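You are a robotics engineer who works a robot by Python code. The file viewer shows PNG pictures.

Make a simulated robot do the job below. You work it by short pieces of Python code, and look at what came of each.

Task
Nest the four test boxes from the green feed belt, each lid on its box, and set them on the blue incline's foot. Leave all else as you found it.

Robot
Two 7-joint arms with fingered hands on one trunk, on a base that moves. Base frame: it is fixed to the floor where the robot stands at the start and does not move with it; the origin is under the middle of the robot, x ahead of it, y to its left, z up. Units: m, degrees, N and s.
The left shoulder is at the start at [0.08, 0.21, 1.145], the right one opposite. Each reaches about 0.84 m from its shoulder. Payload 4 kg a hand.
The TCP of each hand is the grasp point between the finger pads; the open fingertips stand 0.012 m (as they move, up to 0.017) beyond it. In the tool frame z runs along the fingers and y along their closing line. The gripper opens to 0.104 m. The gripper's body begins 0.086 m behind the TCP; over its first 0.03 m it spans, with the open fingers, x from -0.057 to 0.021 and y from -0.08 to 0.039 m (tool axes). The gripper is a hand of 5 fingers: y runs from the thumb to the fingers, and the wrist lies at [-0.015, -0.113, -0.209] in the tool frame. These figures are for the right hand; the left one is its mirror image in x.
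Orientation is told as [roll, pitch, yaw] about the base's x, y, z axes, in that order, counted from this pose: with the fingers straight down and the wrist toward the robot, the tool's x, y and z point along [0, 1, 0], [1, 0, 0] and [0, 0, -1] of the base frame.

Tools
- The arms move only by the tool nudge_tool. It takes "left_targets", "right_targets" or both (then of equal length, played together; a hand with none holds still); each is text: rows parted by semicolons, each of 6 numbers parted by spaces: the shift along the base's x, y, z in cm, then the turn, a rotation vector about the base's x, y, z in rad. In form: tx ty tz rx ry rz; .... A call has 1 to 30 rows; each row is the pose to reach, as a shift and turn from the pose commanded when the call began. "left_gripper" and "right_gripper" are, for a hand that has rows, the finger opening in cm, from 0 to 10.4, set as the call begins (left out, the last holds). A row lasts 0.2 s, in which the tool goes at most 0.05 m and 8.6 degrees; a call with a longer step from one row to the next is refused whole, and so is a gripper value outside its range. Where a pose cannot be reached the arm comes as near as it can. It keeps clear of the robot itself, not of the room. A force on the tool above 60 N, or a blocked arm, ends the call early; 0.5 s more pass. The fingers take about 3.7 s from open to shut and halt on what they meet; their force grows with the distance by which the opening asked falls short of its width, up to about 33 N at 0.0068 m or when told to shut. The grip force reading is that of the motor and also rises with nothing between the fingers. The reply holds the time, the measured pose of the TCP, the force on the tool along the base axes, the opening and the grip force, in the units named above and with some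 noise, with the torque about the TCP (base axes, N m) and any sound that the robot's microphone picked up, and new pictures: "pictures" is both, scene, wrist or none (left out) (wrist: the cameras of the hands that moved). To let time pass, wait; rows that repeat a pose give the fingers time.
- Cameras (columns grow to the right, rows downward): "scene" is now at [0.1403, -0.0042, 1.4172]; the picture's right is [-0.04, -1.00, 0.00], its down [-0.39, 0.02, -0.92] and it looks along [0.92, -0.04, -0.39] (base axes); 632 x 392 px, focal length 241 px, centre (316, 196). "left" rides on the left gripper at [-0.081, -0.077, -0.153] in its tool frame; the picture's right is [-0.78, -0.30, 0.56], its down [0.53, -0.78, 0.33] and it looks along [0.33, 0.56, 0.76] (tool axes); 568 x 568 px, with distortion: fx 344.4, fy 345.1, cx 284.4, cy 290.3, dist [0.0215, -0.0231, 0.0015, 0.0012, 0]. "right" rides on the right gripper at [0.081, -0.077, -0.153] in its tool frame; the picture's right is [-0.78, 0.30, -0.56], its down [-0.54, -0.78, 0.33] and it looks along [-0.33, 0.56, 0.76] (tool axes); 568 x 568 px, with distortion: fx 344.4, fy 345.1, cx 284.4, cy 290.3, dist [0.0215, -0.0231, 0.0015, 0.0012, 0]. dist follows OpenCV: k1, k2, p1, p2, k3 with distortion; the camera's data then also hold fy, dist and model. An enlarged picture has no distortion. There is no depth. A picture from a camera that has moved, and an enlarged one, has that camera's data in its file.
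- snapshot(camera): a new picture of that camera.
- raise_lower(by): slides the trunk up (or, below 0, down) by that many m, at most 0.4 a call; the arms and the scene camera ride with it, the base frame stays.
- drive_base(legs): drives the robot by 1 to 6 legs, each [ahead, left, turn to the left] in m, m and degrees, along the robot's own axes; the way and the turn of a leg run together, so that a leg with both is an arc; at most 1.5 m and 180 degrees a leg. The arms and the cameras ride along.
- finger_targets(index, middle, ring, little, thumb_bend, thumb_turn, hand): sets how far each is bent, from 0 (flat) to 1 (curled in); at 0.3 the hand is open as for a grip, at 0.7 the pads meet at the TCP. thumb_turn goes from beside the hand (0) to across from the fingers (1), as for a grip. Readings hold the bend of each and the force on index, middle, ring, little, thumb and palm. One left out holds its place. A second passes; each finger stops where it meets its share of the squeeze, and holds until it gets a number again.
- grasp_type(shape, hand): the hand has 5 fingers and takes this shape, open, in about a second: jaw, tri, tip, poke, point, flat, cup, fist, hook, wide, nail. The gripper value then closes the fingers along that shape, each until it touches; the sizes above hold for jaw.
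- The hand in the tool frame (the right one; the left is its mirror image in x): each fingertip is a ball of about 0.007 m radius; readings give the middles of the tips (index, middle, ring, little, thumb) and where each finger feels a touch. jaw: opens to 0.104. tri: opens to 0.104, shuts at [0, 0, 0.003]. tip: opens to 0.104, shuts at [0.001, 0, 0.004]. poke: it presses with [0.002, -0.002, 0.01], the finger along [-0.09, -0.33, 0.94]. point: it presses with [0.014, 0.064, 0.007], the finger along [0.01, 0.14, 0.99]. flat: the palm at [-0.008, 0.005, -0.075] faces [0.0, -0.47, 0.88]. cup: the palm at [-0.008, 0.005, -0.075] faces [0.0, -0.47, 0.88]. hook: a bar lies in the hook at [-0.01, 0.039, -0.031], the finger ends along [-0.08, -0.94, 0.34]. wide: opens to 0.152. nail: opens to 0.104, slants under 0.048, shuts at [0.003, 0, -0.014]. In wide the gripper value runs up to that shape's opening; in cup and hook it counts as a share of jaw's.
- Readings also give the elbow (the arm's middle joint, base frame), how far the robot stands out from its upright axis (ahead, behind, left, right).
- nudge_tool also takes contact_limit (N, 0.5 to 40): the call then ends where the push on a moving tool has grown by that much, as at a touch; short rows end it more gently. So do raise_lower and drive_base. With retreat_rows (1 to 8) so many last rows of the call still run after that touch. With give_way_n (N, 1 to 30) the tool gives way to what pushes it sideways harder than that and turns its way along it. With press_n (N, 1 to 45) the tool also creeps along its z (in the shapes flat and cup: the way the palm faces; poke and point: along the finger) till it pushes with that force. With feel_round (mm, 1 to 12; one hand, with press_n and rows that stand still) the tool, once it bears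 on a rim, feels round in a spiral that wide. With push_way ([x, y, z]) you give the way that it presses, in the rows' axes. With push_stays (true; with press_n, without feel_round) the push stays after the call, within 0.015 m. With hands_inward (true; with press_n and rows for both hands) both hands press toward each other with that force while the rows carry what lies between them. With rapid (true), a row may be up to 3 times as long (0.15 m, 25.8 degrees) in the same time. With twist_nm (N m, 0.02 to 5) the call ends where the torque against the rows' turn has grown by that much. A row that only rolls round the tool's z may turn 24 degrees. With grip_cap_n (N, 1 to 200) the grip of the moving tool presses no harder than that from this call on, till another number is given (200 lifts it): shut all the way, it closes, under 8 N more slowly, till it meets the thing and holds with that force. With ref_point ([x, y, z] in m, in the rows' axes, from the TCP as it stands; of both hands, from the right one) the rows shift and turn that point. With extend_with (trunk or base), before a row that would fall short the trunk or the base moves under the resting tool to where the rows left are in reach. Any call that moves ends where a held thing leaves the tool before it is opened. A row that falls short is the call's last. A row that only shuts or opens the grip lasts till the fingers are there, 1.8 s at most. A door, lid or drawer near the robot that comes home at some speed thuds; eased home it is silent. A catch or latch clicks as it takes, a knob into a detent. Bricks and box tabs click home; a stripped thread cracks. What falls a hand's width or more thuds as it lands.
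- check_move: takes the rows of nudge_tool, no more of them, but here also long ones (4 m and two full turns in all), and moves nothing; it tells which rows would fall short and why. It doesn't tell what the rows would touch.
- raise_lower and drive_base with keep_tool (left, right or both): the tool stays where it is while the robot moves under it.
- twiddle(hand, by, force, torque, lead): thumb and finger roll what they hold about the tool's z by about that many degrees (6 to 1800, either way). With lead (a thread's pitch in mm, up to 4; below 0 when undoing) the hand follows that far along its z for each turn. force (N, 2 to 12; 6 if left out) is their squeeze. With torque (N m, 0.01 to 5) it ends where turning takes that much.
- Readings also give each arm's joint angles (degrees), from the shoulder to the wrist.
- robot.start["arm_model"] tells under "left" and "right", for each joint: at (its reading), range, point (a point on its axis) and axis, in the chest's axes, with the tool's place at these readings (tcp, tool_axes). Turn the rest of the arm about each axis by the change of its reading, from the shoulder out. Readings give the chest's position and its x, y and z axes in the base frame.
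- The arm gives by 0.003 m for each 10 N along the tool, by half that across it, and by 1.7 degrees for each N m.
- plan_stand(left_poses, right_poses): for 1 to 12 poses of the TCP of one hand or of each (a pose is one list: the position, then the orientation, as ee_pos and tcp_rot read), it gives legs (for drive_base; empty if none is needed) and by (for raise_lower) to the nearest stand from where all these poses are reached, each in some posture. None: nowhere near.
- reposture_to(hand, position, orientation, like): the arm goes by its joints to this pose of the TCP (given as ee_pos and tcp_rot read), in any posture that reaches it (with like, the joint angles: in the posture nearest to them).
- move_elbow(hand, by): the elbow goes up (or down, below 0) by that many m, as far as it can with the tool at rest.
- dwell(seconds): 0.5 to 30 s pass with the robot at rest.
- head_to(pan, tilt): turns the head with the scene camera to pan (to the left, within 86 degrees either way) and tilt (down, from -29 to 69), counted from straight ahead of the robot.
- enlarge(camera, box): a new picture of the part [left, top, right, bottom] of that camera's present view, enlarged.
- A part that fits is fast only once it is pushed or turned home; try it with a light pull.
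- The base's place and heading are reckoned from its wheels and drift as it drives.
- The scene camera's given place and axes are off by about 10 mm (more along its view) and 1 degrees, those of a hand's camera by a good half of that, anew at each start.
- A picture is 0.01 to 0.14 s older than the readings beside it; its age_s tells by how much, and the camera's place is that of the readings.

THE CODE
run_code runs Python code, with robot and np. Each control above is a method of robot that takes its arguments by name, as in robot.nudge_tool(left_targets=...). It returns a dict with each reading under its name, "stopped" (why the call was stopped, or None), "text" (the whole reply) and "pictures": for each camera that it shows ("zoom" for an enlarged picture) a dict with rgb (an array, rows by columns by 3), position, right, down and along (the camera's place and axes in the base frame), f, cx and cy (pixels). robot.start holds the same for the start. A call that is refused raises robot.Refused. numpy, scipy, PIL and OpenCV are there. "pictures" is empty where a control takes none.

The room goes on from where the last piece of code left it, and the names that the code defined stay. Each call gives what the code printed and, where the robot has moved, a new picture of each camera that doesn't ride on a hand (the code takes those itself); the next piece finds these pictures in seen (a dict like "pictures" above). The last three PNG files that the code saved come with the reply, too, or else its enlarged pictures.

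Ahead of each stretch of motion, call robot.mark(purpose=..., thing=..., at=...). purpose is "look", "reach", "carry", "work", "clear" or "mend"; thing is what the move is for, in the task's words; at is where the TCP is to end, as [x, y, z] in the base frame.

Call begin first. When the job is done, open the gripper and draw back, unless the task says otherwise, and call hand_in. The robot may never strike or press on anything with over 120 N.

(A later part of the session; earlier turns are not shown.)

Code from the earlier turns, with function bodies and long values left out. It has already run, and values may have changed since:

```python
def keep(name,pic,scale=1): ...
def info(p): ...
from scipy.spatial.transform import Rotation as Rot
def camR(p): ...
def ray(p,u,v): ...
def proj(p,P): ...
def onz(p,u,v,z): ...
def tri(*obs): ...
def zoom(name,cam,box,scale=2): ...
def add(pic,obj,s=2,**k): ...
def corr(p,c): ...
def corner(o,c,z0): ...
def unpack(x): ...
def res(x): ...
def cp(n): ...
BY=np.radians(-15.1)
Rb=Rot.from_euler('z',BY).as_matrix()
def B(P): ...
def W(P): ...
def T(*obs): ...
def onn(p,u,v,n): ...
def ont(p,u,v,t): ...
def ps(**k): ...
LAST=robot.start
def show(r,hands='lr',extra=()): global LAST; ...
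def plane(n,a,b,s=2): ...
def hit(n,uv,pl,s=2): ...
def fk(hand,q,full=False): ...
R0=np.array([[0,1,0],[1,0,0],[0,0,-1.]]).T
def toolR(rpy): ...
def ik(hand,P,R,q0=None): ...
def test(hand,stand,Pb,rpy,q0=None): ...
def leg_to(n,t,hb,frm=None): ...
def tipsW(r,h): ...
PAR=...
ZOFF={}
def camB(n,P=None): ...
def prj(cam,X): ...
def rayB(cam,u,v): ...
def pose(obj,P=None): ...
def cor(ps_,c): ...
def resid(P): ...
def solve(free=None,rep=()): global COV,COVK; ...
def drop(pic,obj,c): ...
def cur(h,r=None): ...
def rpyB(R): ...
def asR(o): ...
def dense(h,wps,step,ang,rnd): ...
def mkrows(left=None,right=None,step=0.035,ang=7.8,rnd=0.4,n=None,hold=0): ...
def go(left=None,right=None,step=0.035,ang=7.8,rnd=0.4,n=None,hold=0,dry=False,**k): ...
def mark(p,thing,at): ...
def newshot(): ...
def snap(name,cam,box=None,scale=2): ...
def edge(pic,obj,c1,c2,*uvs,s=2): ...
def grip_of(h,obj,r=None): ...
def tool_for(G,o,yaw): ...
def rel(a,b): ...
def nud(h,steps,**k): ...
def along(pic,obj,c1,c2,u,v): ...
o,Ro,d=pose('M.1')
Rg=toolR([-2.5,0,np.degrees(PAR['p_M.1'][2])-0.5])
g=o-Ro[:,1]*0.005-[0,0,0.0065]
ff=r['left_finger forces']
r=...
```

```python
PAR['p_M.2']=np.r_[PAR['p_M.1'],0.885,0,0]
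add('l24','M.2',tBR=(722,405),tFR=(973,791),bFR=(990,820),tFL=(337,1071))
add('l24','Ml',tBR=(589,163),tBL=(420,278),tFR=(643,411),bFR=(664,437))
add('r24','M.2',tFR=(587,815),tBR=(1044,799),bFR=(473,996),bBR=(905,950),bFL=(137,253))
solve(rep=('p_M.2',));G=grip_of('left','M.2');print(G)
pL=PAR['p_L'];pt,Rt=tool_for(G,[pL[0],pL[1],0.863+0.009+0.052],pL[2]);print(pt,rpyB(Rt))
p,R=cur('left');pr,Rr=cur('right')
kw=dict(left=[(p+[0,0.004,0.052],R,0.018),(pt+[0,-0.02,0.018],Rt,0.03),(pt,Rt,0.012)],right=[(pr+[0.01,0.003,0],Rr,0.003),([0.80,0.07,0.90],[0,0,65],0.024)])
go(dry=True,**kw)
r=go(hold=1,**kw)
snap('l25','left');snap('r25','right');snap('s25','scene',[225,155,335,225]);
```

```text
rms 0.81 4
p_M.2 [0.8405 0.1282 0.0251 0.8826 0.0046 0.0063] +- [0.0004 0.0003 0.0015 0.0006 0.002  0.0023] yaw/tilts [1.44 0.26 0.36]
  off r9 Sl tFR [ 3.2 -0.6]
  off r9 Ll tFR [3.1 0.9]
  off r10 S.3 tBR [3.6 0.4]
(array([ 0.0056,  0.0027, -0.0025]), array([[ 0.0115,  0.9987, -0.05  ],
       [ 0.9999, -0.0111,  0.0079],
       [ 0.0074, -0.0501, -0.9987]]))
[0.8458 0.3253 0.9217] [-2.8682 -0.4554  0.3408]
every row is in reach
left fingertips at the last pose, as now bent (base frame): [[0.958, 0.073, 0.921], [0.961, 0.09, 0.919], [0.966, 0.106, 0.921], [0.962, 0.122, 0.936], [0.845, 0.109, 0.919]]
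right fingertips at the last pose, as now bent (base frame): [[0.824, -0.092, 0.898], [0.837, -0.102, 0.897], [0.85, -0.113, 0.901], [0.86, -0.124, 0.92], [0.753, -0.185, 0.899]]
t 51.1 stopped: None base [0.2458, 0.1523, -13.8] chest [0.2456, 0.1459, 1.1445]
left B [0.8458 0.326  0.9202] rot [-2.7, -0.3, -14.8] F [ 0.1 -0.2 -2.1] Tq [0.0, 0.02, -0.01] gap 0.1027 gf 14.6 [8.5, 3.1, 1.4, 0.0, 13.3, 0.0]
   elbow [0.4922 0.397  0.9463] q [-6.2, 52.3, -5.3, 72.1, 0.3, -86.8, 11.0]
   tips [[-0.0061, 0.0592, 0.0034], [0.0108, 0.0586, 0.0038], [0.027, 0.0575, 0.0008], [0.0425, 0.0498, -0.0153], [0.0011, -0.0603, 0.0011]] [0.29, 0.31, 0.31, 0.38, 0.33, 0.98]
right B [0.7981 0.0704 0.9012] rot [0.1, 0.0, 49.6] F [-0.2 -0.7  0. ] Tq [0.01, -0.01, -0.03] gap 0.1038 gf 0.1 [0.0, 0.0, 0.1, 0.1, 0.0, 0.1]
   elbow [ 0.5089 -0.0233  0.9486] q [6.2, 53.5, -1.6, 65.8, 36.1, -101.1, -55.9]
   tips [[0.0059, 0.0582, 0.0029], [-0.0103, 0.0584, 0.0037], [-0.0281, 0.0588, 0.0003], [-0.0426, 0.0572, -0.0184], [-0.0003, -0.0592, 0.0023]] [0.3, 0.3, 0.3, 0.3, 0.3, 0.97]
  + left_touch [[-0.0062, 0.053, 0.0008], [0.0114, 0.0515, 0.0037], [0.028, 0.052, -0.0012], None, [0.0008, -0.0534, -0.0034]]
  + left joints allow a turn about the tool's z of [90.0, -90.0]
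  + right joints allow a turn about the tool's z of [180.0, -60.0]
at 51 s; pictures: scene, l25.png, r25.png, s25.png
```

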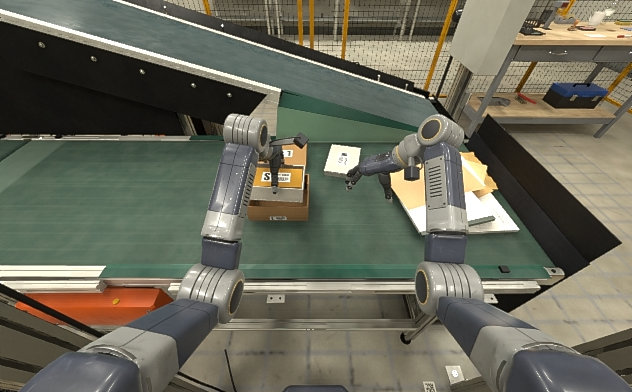

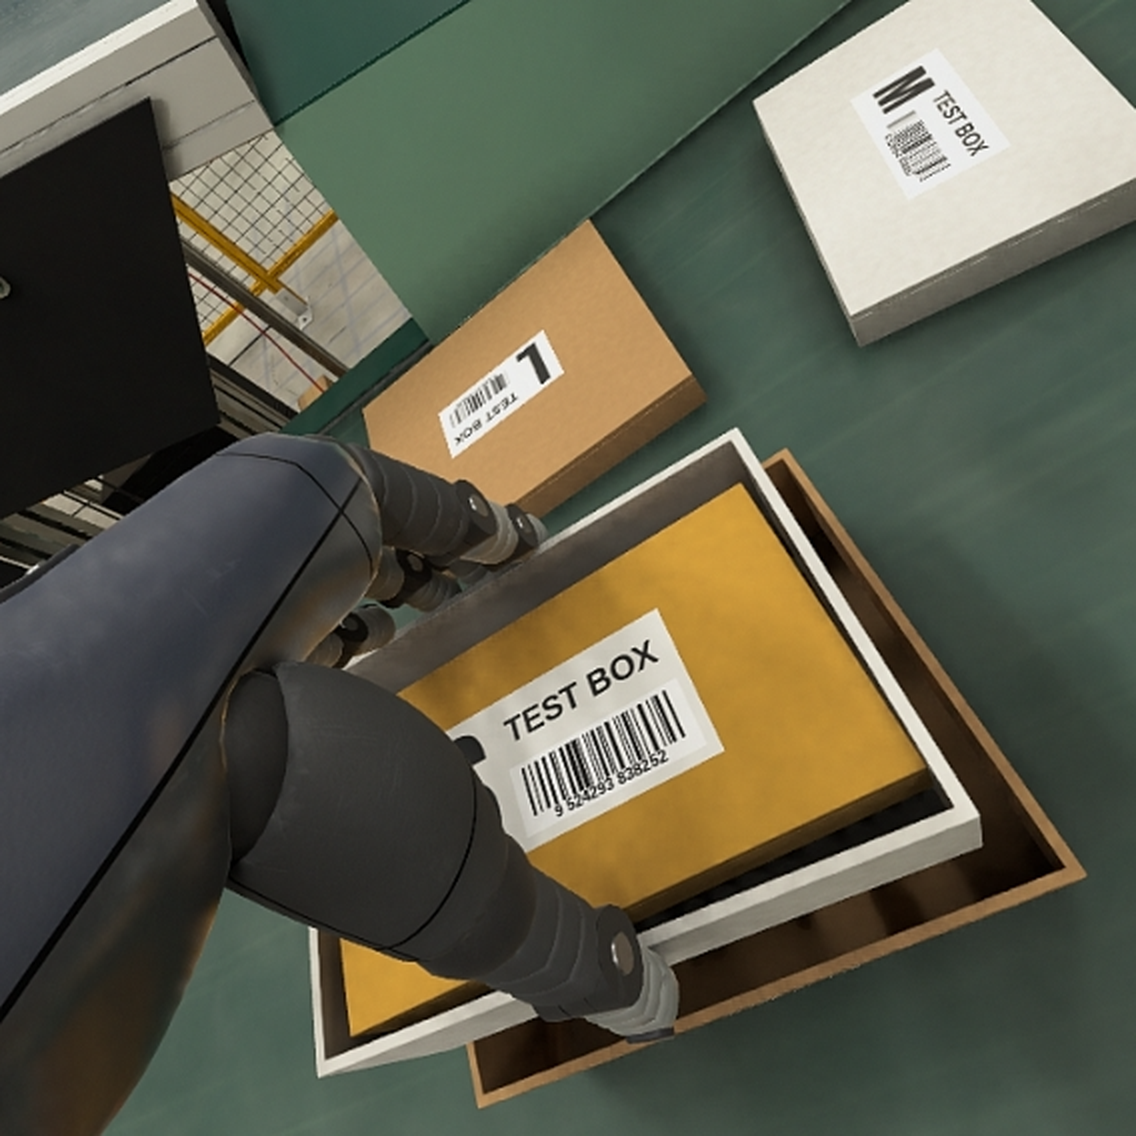

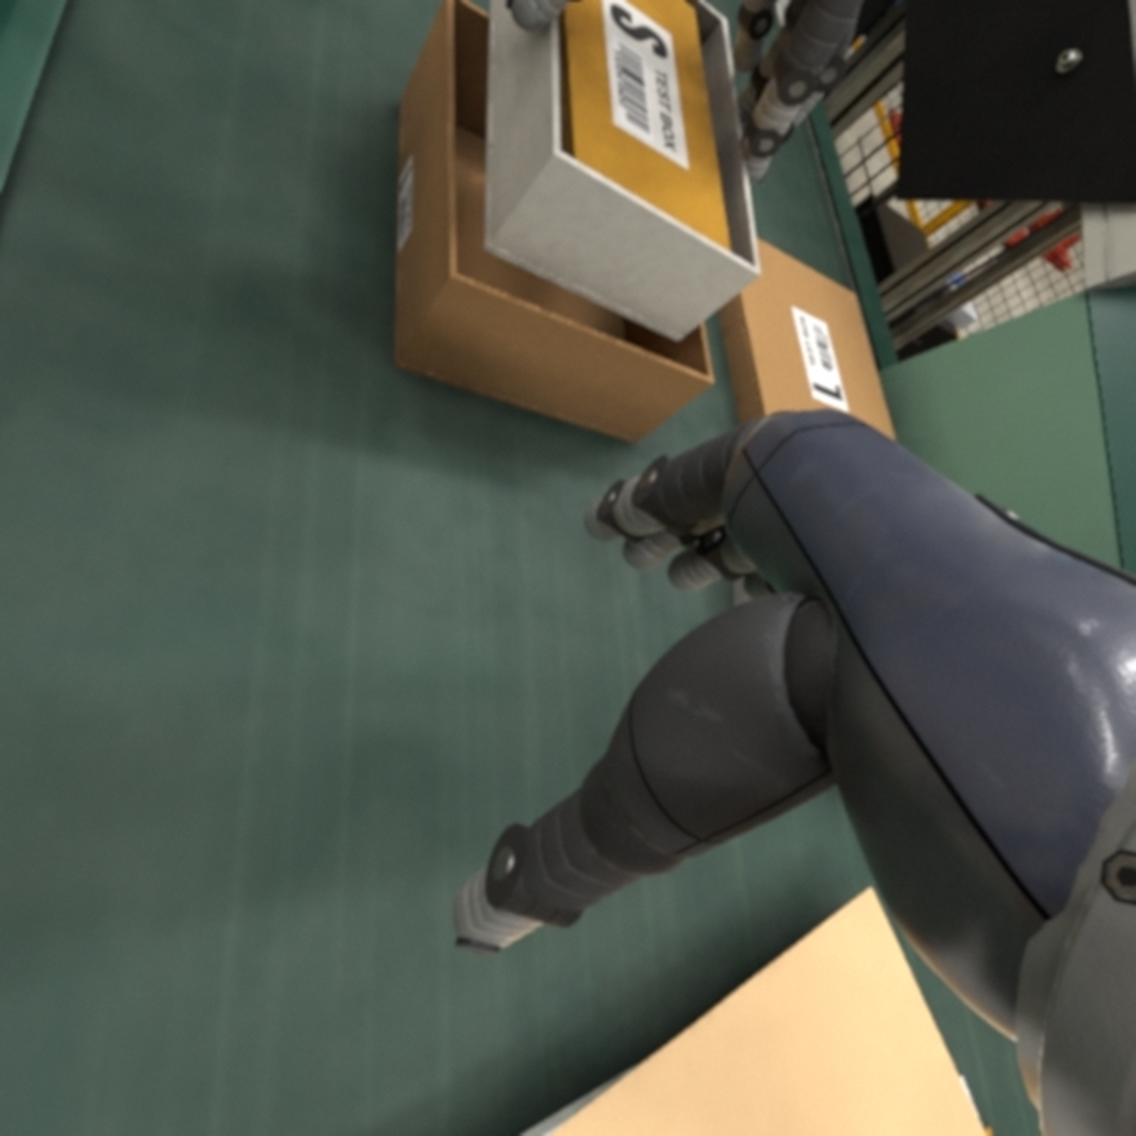

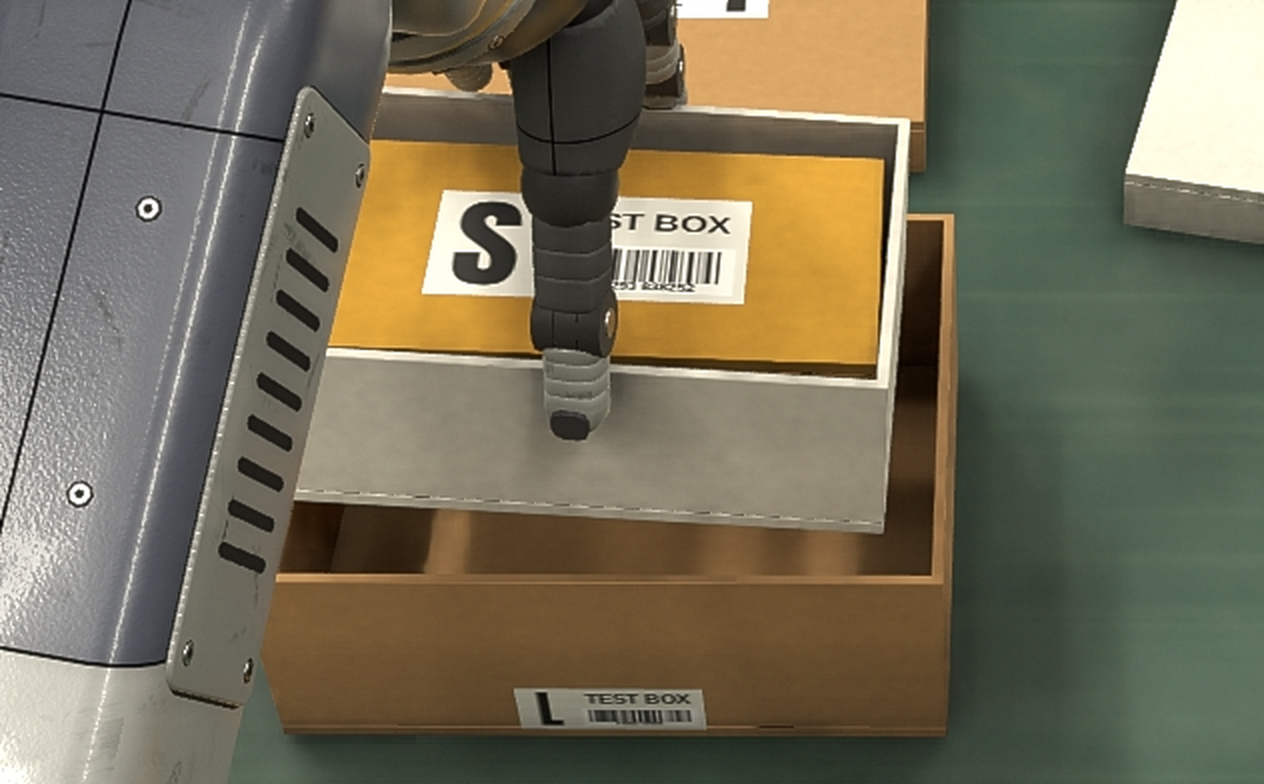

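```python
PAR['p_M.3']=np.r_[PAR['p_L'],0.92,0,0]
add('l25','M.3',tBR=(736,428),tFR=(979,815),bFR=(982,846),tFL=(319,1078))
add('l25','L',tBR=(784,447),tFR=(1086,875),tFL=(480,1108))
add('l25','Ml',tBL=(753,102),tFL=(848,318),bFL=(861,348));add('l25','Ll',tBR=(588,219),tFR=(693,375),bFR=(707,401),tBL=(362,409))
add('r25','M.3',tFR=(555,155),tBR=(761,274),bFR=(485,250),bBR=(678,343))
add('r25','L',tFR=(452,278),tBR=(715,382),bFR=(395,365),bBR=(634,444))
add('s25','M.3',tBR=(909,119),tFR=(888,387),bFR=(882,533));edge('s25','M.3','tFR','tFL',(327,357));edge('s25','M.3','bFR','bFL',(296,500))
add('s25','L',tBR=(954,214),tFR=(942,585),bFR=(946,737),bFL=(285,734));add('s25','Ml',tFL=(1125,173),bFL=(1124,224))
solve(rep=('p_M.3','p_L','c_'));G=grip_of('left','M.3');print(G);rel('M.3','L')
```

```text
rms 0.81 4
c_scene [-0.0045 -0.0054 -0.0015  0.0011  0.0084 -0.0006] +- [0.0006 0.0005 0.0005 0.0008 0.0008 0.0006] 
c_left [ 0.0015 -0.0037  0.0111 -0.0106 -0.0008 -0.0074] +- [0.0003 0.0002 0.0004 0.0006 0.0006 0.0006] 
c_right [ 0.0046  0.0071 -0.0037 -0.     -0.0152 -0.0039] +- [0.0004 0.0003 0.0004 0.0008 0.0008 0.0006] 
p_L [0.8486 0.3311 0.0175] +- [0.0003 0.0002 0.0008] yaw/tilts [1.]
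p_Ll [1.0886 0.3529 0.0299] +- [0.0006 0.0003 0.0015] yaw/tilts [1.71]
p_M.3 [0.8458 0.3328 0.0009 0.9225 0.0581 0.024 ] +- [0.0003 0.0003 0.0017 0.0005 0.0025 0.0028] yaw/tilts [0.05 3.33 1.37]
  off zb L bBR [-0.9 -3. ]
  off r9 Sl tFR [ 3.2 -0.5]
  off r9 Ll tFR [3.1 0.8]
  off r10 S.3 tBR [3.7 0.4]
  off r25 M.3 tBR [0.9 3.2]
(array([ 0.0067,  0.0001, -0.0026]), array([[-0.0023,  0.9945, -0.1051],
       [ 0.9996,  0.0054,  0.0289],
       [ 0.0293, -0.105 , -0.994 ]]))
tFL [-54.9  82.4  65.4]
tFR [-57.7 -77.1  56.1]
tBR [ 49.5 -78.8  53.6]
tBL [52.3 80.7 62.9]
bFL [-56.1  85.4  13.8]
bFR [-58.9 -74.1   4.5]
bBR [ 48.3 -75.8   2. ]
bBL [51.1 83.7 11.2]
half [71.6 89.7 31.3]
at 51 s; pictures: none, as the robot has not moved
```

```python
pL=PAR['p_L'];pt,Rt=tool_for(G,[pL[0],pL[1],0.875],pL[2]);print(pt,rpyB(Rt))
r=go(left=[(pt+[0,0,0.04],Rt,0.004),(pt,Rt,0.008)],ang=1.8,rnd=0.2,hold=2)
snap('l26','left');snap('r26','right',[170,0,400,230]);snap('s26','scene',[225,155,335,225]);
```

```text
[0.8487 0.3241 0.8731] [-6.0363 -1.6544  1.3101]
t 54.2 stopped: None base [0.2458, 0.1523, -13.8] chest [0.2455, 0.1459, 1.1445]
left B [0.8483 0.3229 0.8759] rot [-5.9, -1.8, -13.9] F [ 0.1  0.2 -2.4] Tq [-0.02, -0.01, -0.02] gap 0.1032 gf 13.9 [6.8, 4.0, 2.5, 0.1, 13.1, 0.1]
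   elbow [0.4703 0.3998 0.9227] q [-6.2, 45.9, -4.1, 72.2, 1.3, -78.6, 12.2]
   tips [[-0.0061, 0.0592, 0.0034], [0.0108, 0.0586, 0.0038], [0.0273, 0.0573, 0.0006], [0.0415, 0.0515, -0.0171], [-0.0006, -0.0601, 0.0025]] [0.3, 0.31, 0.31, 0.37, 0.3, 0.97]
  + left_mean force [-0.16, 0.04, -1.72]
  + left_touch [[-0.0059, 0.0531, -0.0002], [0.0108, 0.0532, 0.0033], [0.0279, 0.0517, 0.0002], None, [-0.0004, -0.0528, -0.0017]]
  + right_mean force [0.13, -0.19, 0.11]
  + left joints allow a turn about the tool's z of [90.0, -90.0]
at 54 s; pictures: scene, l26.png, r26.png, s26.png
```

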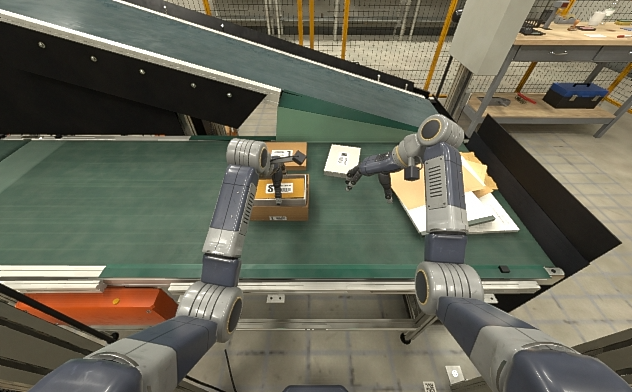

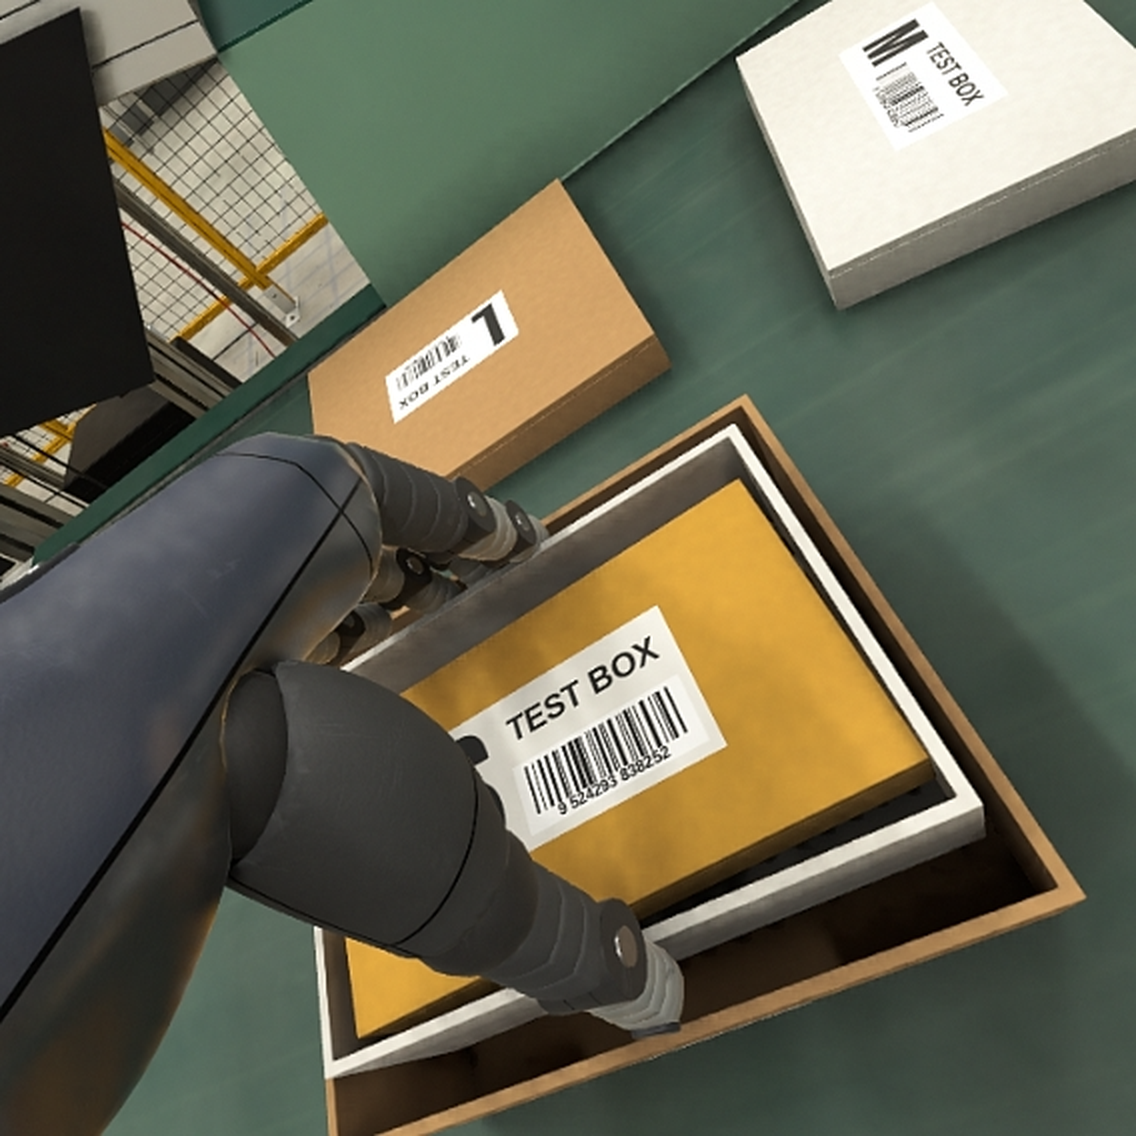

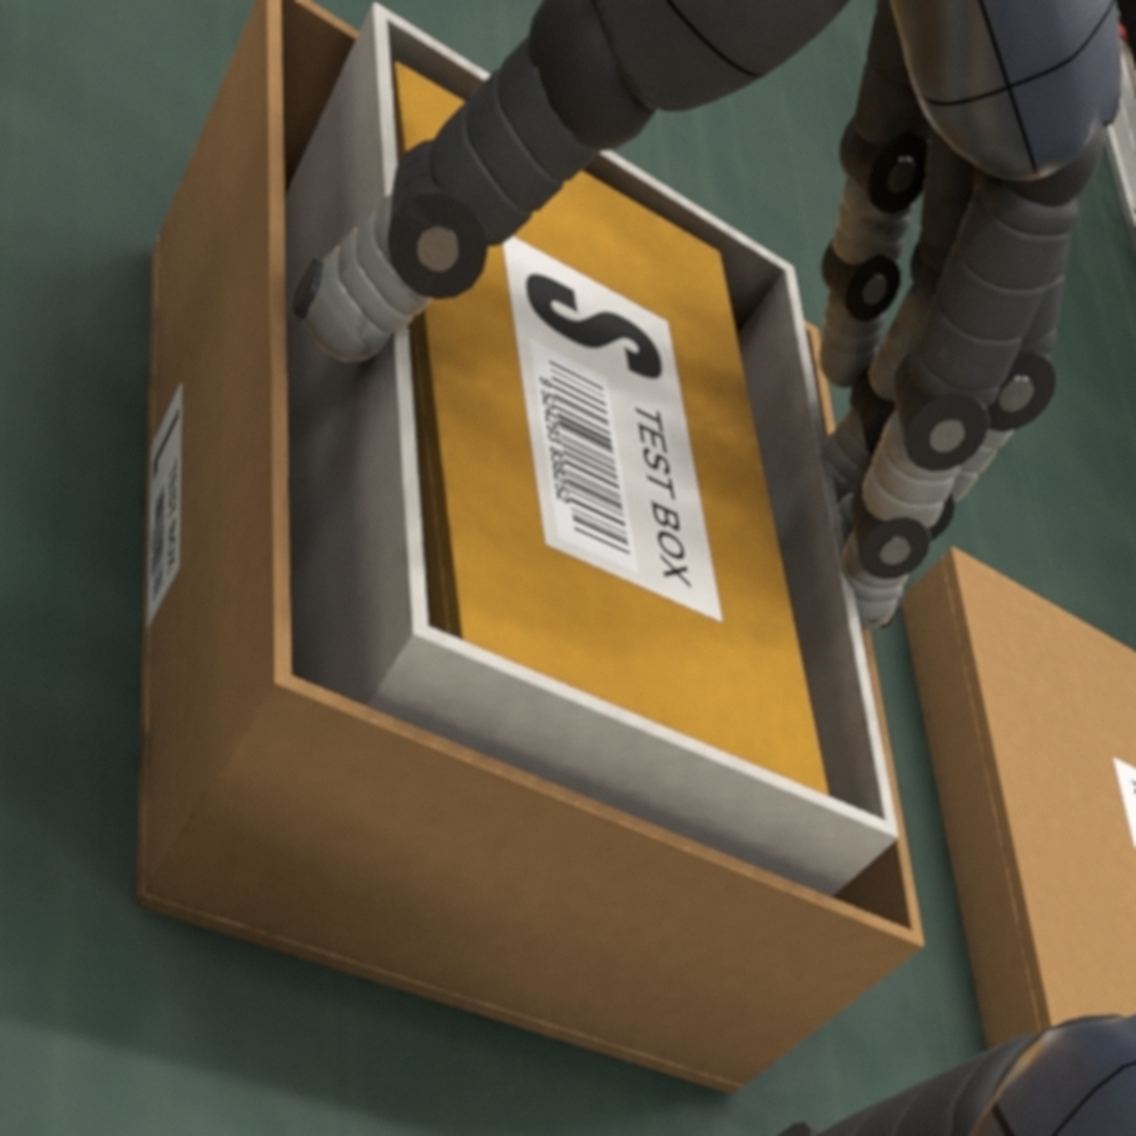

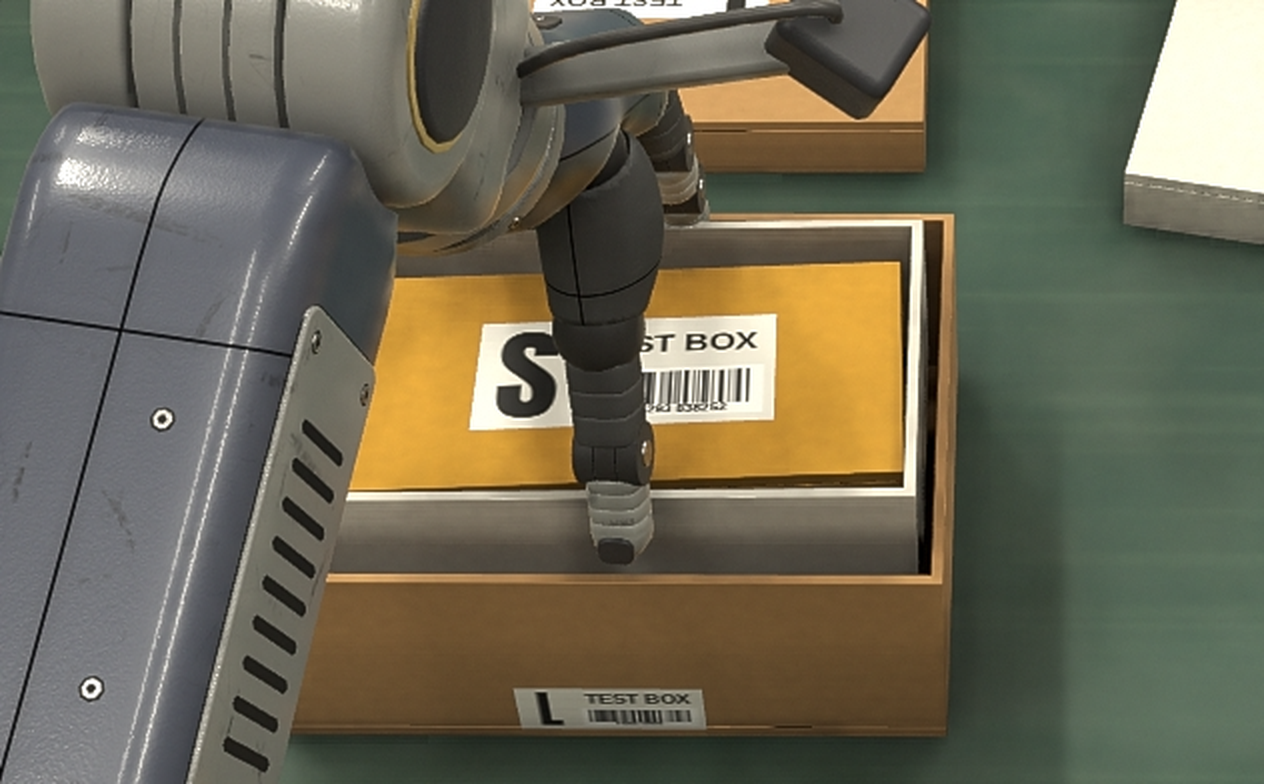

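```python
PAR['p_M.4']=np.r_[PAR['p_L'],0.877,0,0]
add('l26','M.4',tBR=(733,423),tFR=(983,806),bFR=(985,835),tFL=(326,1079))
add('l26','L',tBR=(745,394),tFR=(1086,897))
add('l26','Ml',tBL=(736,59),tFL=(830,270),bFL=(839,311));add('l26','Ll',tBR=(558,179),tFR=(655,333),bFR=(670,368),tBL=(308,372))
add('r26','M.4',tFR=(414,635),tBR=(898,835),tFL=(375,1),tBL=(793,266))
add('r26','L',tFR=(276,684),tBR=(925,945),bFR=(139,905),bBR=(735,1095))
add('s26','M.4',tBR=(923,220),tFR=(916,496));edge('s26','M.4','tFR','tFL',(346,501))
add('s26','L',tBR=(954,214),tFR=(942,585),bFR=(946,737))
solve(rep=('p_M.4',));G=grip_of('left','M.4');rel('M.4','L')
pL=PAR['p_L'];q=PAR['p_M.4'];dx=(pL[:2]-q[:2])*1000;print(dx)
if np.abs(dx).max()<4:
    r=nud('left',[[dx[0]/2,dx[1]/2,-1.5],[dx[0],dx[1],-3],[dx[0],dx[1],-3]])
    p,R=cur('left');mark('clear','M test box',p)
    r=nud('left',[[0,0,0]],left_gripper=11.4)
    snap('l27','left');snap('r27','right',[170,0,400,230]);snap('s27','scene',[225,155,335,225]);
```

```text
rms 0.84 3
p_M.4 [ 0.8475  0.3292  0.0297  0.8763 -0.0046 -0.0091] +- [0.0003 0.0002 0.0013 0.0004 0.0016 0.0021] yaw/tilts [ 1.7  -0.26 -0.52]
  off zb L bBR [-0.7 -3.5]
  off r9 Sl tFR [ 3.3 -0.5]
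  off r9 Ll tFR [3.1 0.8]
  off r10 S.3 tBR [3.7 0.3]
  off r25 M.3 tBR [0.8 2.9]
  off r26 M.4 tBR [2.7 3.9]
  off r26 M.4 tBL [2.8 2. ]
tFL [-55.7  77.4  12.4]
tFR [-53.7 -82.3  13.2]
tBR [ 53.3 -81.   14.2]
tBL [51.3 78.7 13.4]
bFL [-55.2  77.2 -39.3]
bFR [-53.3 -82.6 -38.5]
bBR [ 53.8 -81.3 -37.6]
bBL [ 51.8  78.5 -38.4]
half [71.7 89.7 31.2]
[1.1748 1.8192]
t 55.1 stopped: None base [0.2458, 0.1523, -13.8] chest [0.2455, 0.1459, 1.1445]
left B [0.8507 0.3241 0.8722] rot [-5.9, -1.8, -13.9] F [ 0.5 -0.1 -1.4] Tq [0.02, 0.0, 0.01] gap 0.1032 gf 14.0 [6.5, 3.9, 2.8, 0.0, 13.1, 0.0]
   elbow [0.4683 0.3995 0.9216] q [-6.1, 45.8, -4.1, 71.7, 1.3, -78.0, 12.0]
   tips [[-0.0056, 0.0602, 0.002], [0.0108, 0.0586, 0.0038], [0.028, 0.058, 0.0009], [0.0415, 0.0515, -0.0171], [-0.0009, -0.0587, 0.0021]] [0.29, 0.31, 0.31, 0.36, 0.31, 0.97]
  + left_touch [[-0.0063, 0.0544, -0.001], [0.0105, 0.0528, 0.0036], [0.0284, 0.0529, -0.0007], None, [-0.0002, -0.052, -0.002]]
  + left joints allow a turn about the tool's z of [90.0, -90.0]
t 57.3 stopped: None base [0.2458, 0.1523, -13.8] chest [0.2453, 0.146, 1.1445]
left B [0.8503 0.3236 0.8723] rot [-5.9, -1.9, -13.9] F [0.3 0.5 0.7] Tq [0.02, 0.0, 0.0] gap 0.111 gf 0.0 [0.0, 0.1, 0.0, 0.0, 0.0, 0.1]
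   elbow [0.4711 0.4011 0.9221] q [-6.1, 45.8, -4.1, 71.7, 1.3, -78.0, 12.0]
   tips [[-0.0056, 0.0602, 0.002], [0.0106, 0.0645, 0.0006], [0.0267, 0.0654, -0.0023], [0.0432, 0.0622, -0.0221], [-0.0002, -0.0635, -0.0014]] [0.28, 0.27, 0.27, 0.24, 0.38, 0.97]
  + left_mean force [0.05, 0.0, -0.5]
  + right_mean force [-0.01, -0.07, -0.01]
  + left joints allow a turn about the tool's z of [90.0, -90.0]
at 57 s; pictures: scene, l27.png, r27.png, s27.png
```

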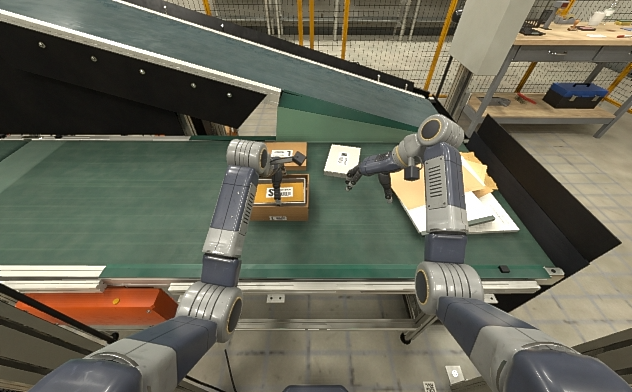

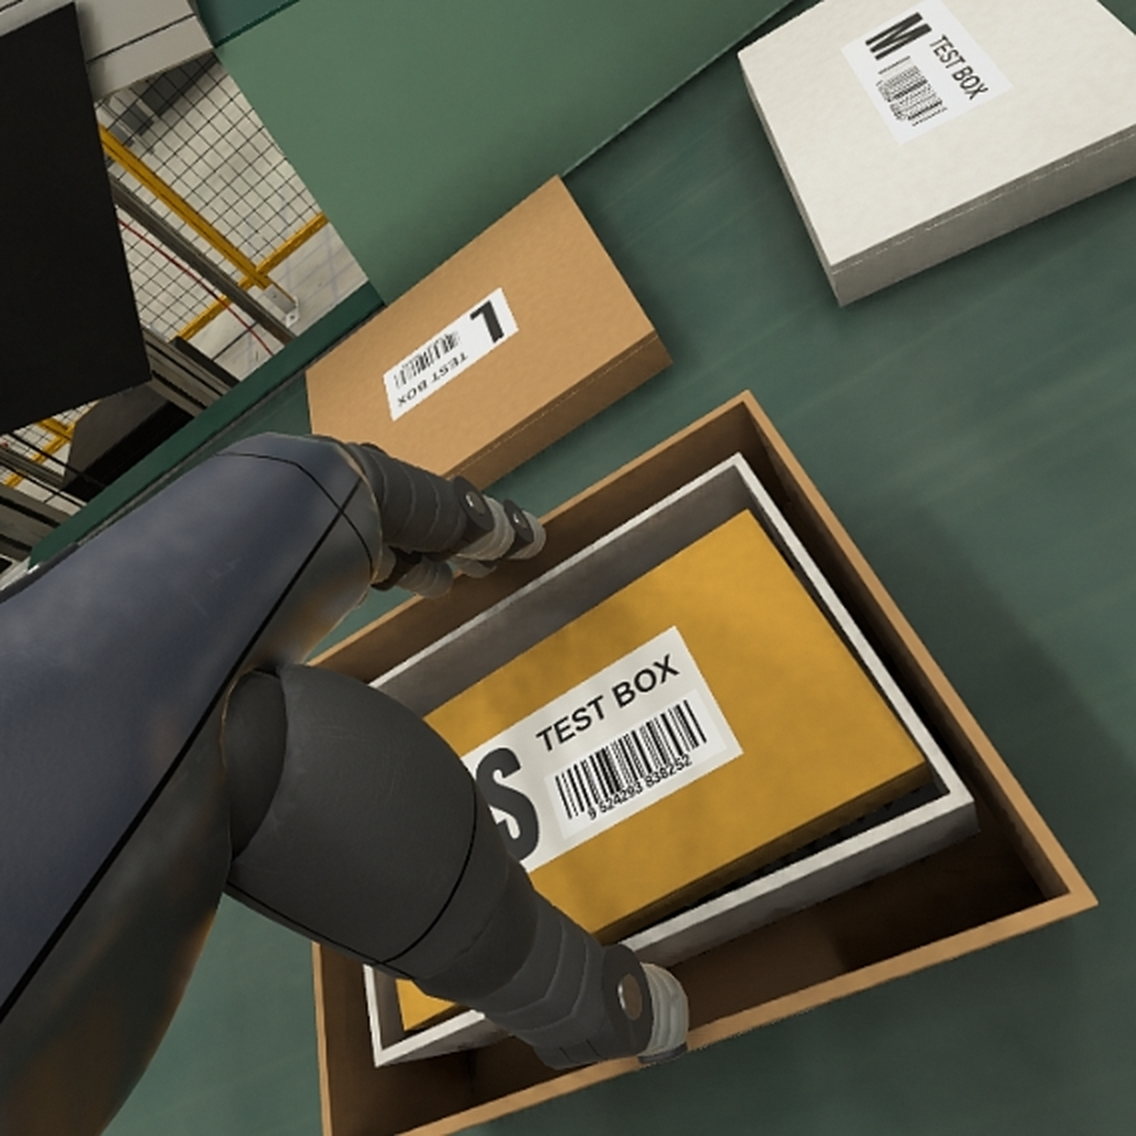

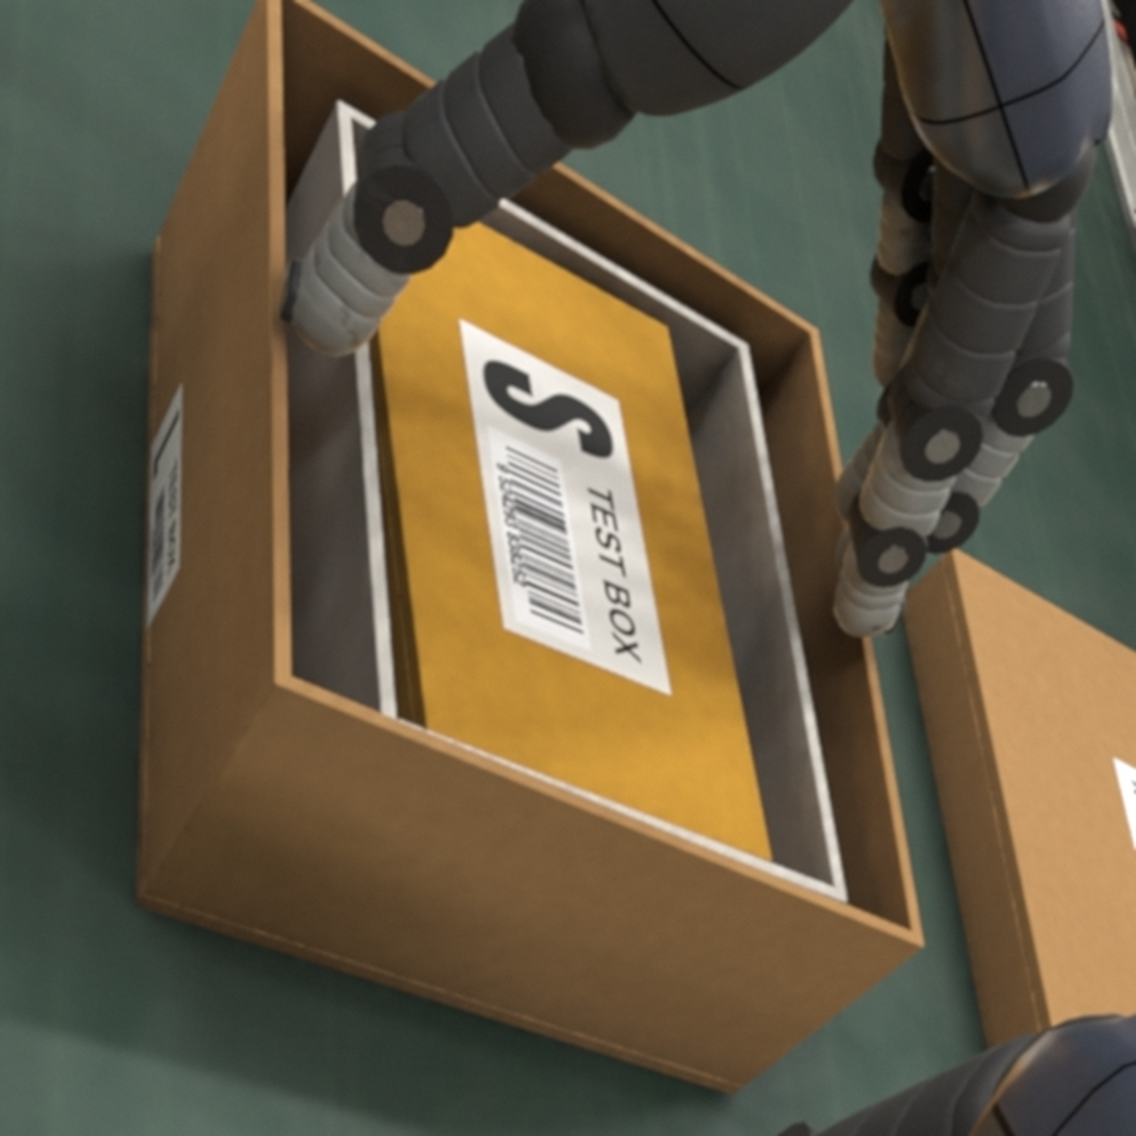

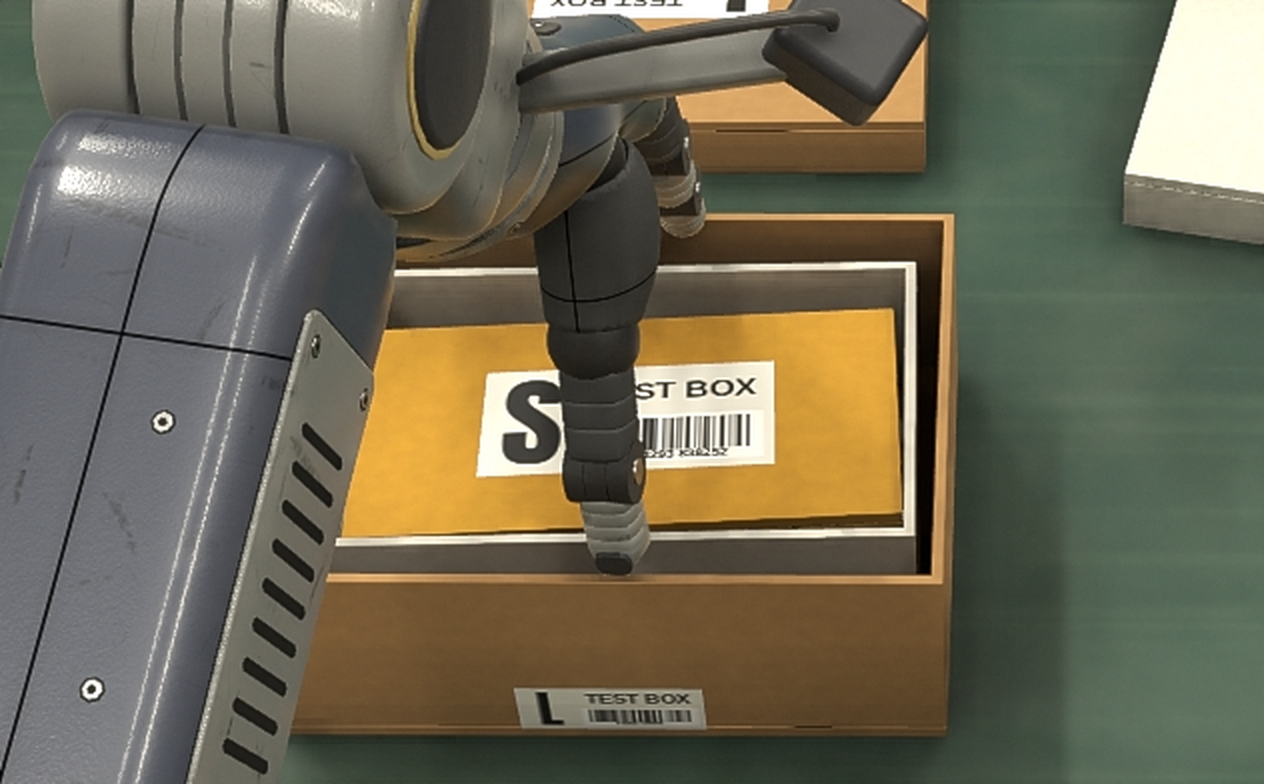

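```python
ZOFF['M.5']=0.004;PAR['p_M.5']=PAR['p_L'].copy();drop('zb','L','bBR')
add('l27','M.5',tBR=(739,452),tFR=(974,800),tFL=(378,1068))
add('l27','L',tBR=(748,389),tFR=(1098,903))
add('l27','Ml',tBL=(738,54),tFL=(833,265),bFL=(842,307));add('l27','Ll',tBR=(557,175),tFR=(657,330),bFR=(672,365),tBL=(305,371))
add('r27','M.5',tFL=(338,98),tBL=(748,343));edge('r27','M.5','tBR','tBL',(847,895));edge('r27','M.5','tFR','tFL',(381,708))
add('r27','L',tFR=(276,684),tBR=(925,945),bFR=(139,905),bBR=(735,1095),tBL=(818,328))
add('s27','M.5',tBR=(915,262),tFR=(915,535));edge('s27','M.5','tFR','tFL',(336,546));edge('s27','M.5','tBR','tBL',(397,269))
add('s27','L',tBR=(954,214),tFR=(942,585),bFR=(946,737))
solve(rep=('p_M.5','p_L','p_Ml'));rel('M.5','L')
def planeB(n,a,b,s=2):
    c=camB(n);o,d1=rayB(c,a[0]/s,a[1]/s);_,d2=rayB(c,b[0]/s,b[1]/s);N=np.cross(d1,d2);return o,N/np.linalg.norm(N)
def hitB(n,uv,pl,s=2):
    o,d=rayB(camB(n),uv[0]/s,uv[1]/s);return o+d*((np.array(pl[0])-o)@pl[1])/(d@pl[1])
def TB(*obs,s=2):
    A=np.zeros((3,3));b=np.zeros(3);rs=[rayB(camB(n),u/s,v/s) for n,u,v in obs]
    for o,d in rs:
        M=np.eye(3)-np.outer(d,d);A+=M;b+=M@o
    P=np.linalg.solve(A,b);return P,[round(float(np.linalg.norm(np.cross(P-o,d))),4) for o,d in rs]
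def ZP(z): return ([0,0,z],np.array([0,0,1.]))
print('beam far/top',hitB('s2',(600,638),planeB('s1',(420,491),(790,586))),hitB('s2',(600,638),planeB('left0',(600,704),(1136,562))))
print('beam near/bottom',hitB('s2',(600,660),planeB('s1',(420,514),(790,608))),hitB('s2',(600,660),planeB('left0',(600,733),(1136,612))))
print('frame',TB(('zg',923,613),('left0',975,460),('s2',545,597)),hitB('s2',(700,586),planeB('s1',(500,420),(830,495))))
ps(right_poses=[[*W([1.057,0.118,0.818]),0,0,63.6],[*W([1.089,0.248,0.816]),10,0,-15]],left_poses=[[*W([1.089,0.458,0.816]),-10,0,-15]])
for n in(1.13,1.17,1.21): ps(right_poses=[[*W([n,0.0,0.816]),0,0,-15]],left_poses=[[*W([n,0.42,0.816]),0,0,-15]])
```

```text
rms 0.83 4
p_Ml [ 1.0617  0.1171 -0.1984] +- [0.0004 0.0003 0.0009] yaw/tilts [-11.37]
p_L [0.8488 0.3312 0.0179] +- [0.0003 0.0002 0.0007] yaw/tilts [1.02]
p_Ll [1.0887 0.353  0.0294] +- [0.0005 0.0003 0.0013] yaw/tilts [1.69]
p_M.5 [0.8513 0.3306 0.0475] +- [0.0003 0.0003 0.0014] yaw/tilts [2.72]
  off r9 Sl tFR [ 3.3 -0.5]
  off r9 Ll tFR [3.  0.7]
  off r10 S.3 tBR [3.7 0.3]
  off r25 M.3 tBR [0.8 3. ]
  off r26 M.4 tBR [2.7 4. ]
  off r26 M.4 tBL [2.9 2.1]
tFL [-53.4  77.7  -6.7]
tFR [-48.7 -82.   -6.7]
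tBR [ 58.4 -78.8  -6.7]
tBL [53.6 80.9 -6.7]
bFL [-53.4  77.7 -58.5]
bFR [-48.7 -82.  -58.5]
bBR [ 58.4 -78.8 -58.5]
bBL [ 53.6  80.9 -58.5]
half [71.7 89.7 31.2]
beam far/top [0.6619 0.2804 0.2644] [0.6647 0.2809 0.2553]
beam near/bottom [0.64   0.2823 0.1855] [ 0.7378  0.3037 -0.1834]
frame (array([0.5546, 0.3229, 0.7703]), [0.0014, 0.0011, 0.0015]) [0.5693 0.1277 0.777 ]
{'stopped': None, 'text': 'legs: None\nby: None', 'legs': None, 'by': None}
{'stopped': None, 'text': 'legs: None\nby: None', 'legs': None, 'by': None}
{'stopped': None, 'text': 'legs: None\nby: None', 'legs': None, 'by': None}
{'stopped': None, 'text': 'legs: None\nby: None', 'legs': None, 'by': None}
at 57 s; pictures: scene
```

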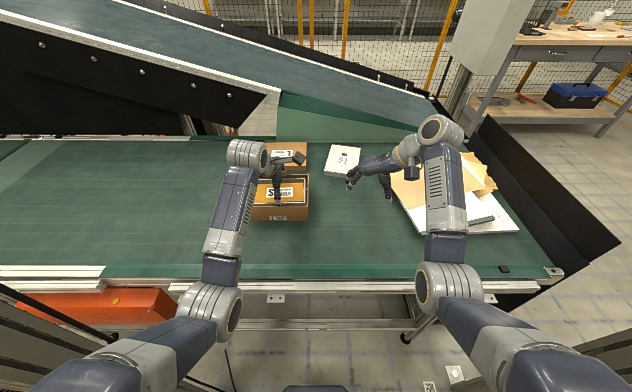

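```python
def psb(right=None,left=None):
    k={}
    for h,v in(('right',right),('left',left)):
        if v: k[h+'_poses']=[[*map(float,W(p)),*map(float,Rot.from_matrix(Rb@asR(o)@R0.T).as_euler('xyz',degrees=True))] for p,o in v]
    r=robot.plan_stand(**k)
    if r['legs'] is None: return None
    x,y,h=LAST['robot x, y, heading'];P=np.array([x,y,0.])
    for a,l,t in r['legs']:
        P=P+Rot.from_euler('z',h+t/2,degrees=True).apply([a,l,0]);h+=t
    return B(P)[:2].round(3),round(h-np.degrees(BY),1),r['by']
for n in(0.95,1.0,1.03,1.06,1.08,1.10,1.12): print(n,psb(right=[([n,0.0,0.816],[0,0,0])],left=[([n,0.42,0.816],[0,0,0])]))
print(psb(right=[([1.057,0.118,0.818],[0,0,78.7])]),psb(right=[([1.035,0.122,0.818],[0,0,78.7])]))
for n in(1.05,1.07,1.089):print(n,psb(right=[([n,0.248,0.816],[10,0,0])],left=[([n,0.458,0.816],[-10,0,0])]))
print(LAST['stands out']);snap('s27b','scene',[190,260,440,392]);
```

```text
0.95 (array([0.348, 0.214]), np.float64(1.3), 0.0)
1.0 (array([0.348, 0.214]), np.float64(1.3), 0.0)
1.03 (array([0.348, 0.214]), np.float64(1.3), -0.1)
1.06 (array([0.348, 0.214]), np.float64(1.3), -0.1)
1.08 (array([0.348, 0.214]), np.float64(1.3), -0.1)
1.1 (array([0.348, 0.214]), np.float64(1.3), -0.1)
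1.12 None
(array([0.351, 0.065]), np.float64(61.3), -0.1) (array([0.349, 0.139]), np.float64(61.3), 0.0)
1.05 (array([0.348, 0.214]), np.float64(1.3), -0.1)
1.07 (array([0.348, 0.214]), np.float64(1.3), -0.1)
1.089 None
[0.736, 0.27, 0.281, 0.305]
at 57 s; pictures: scene, s27b.png
```

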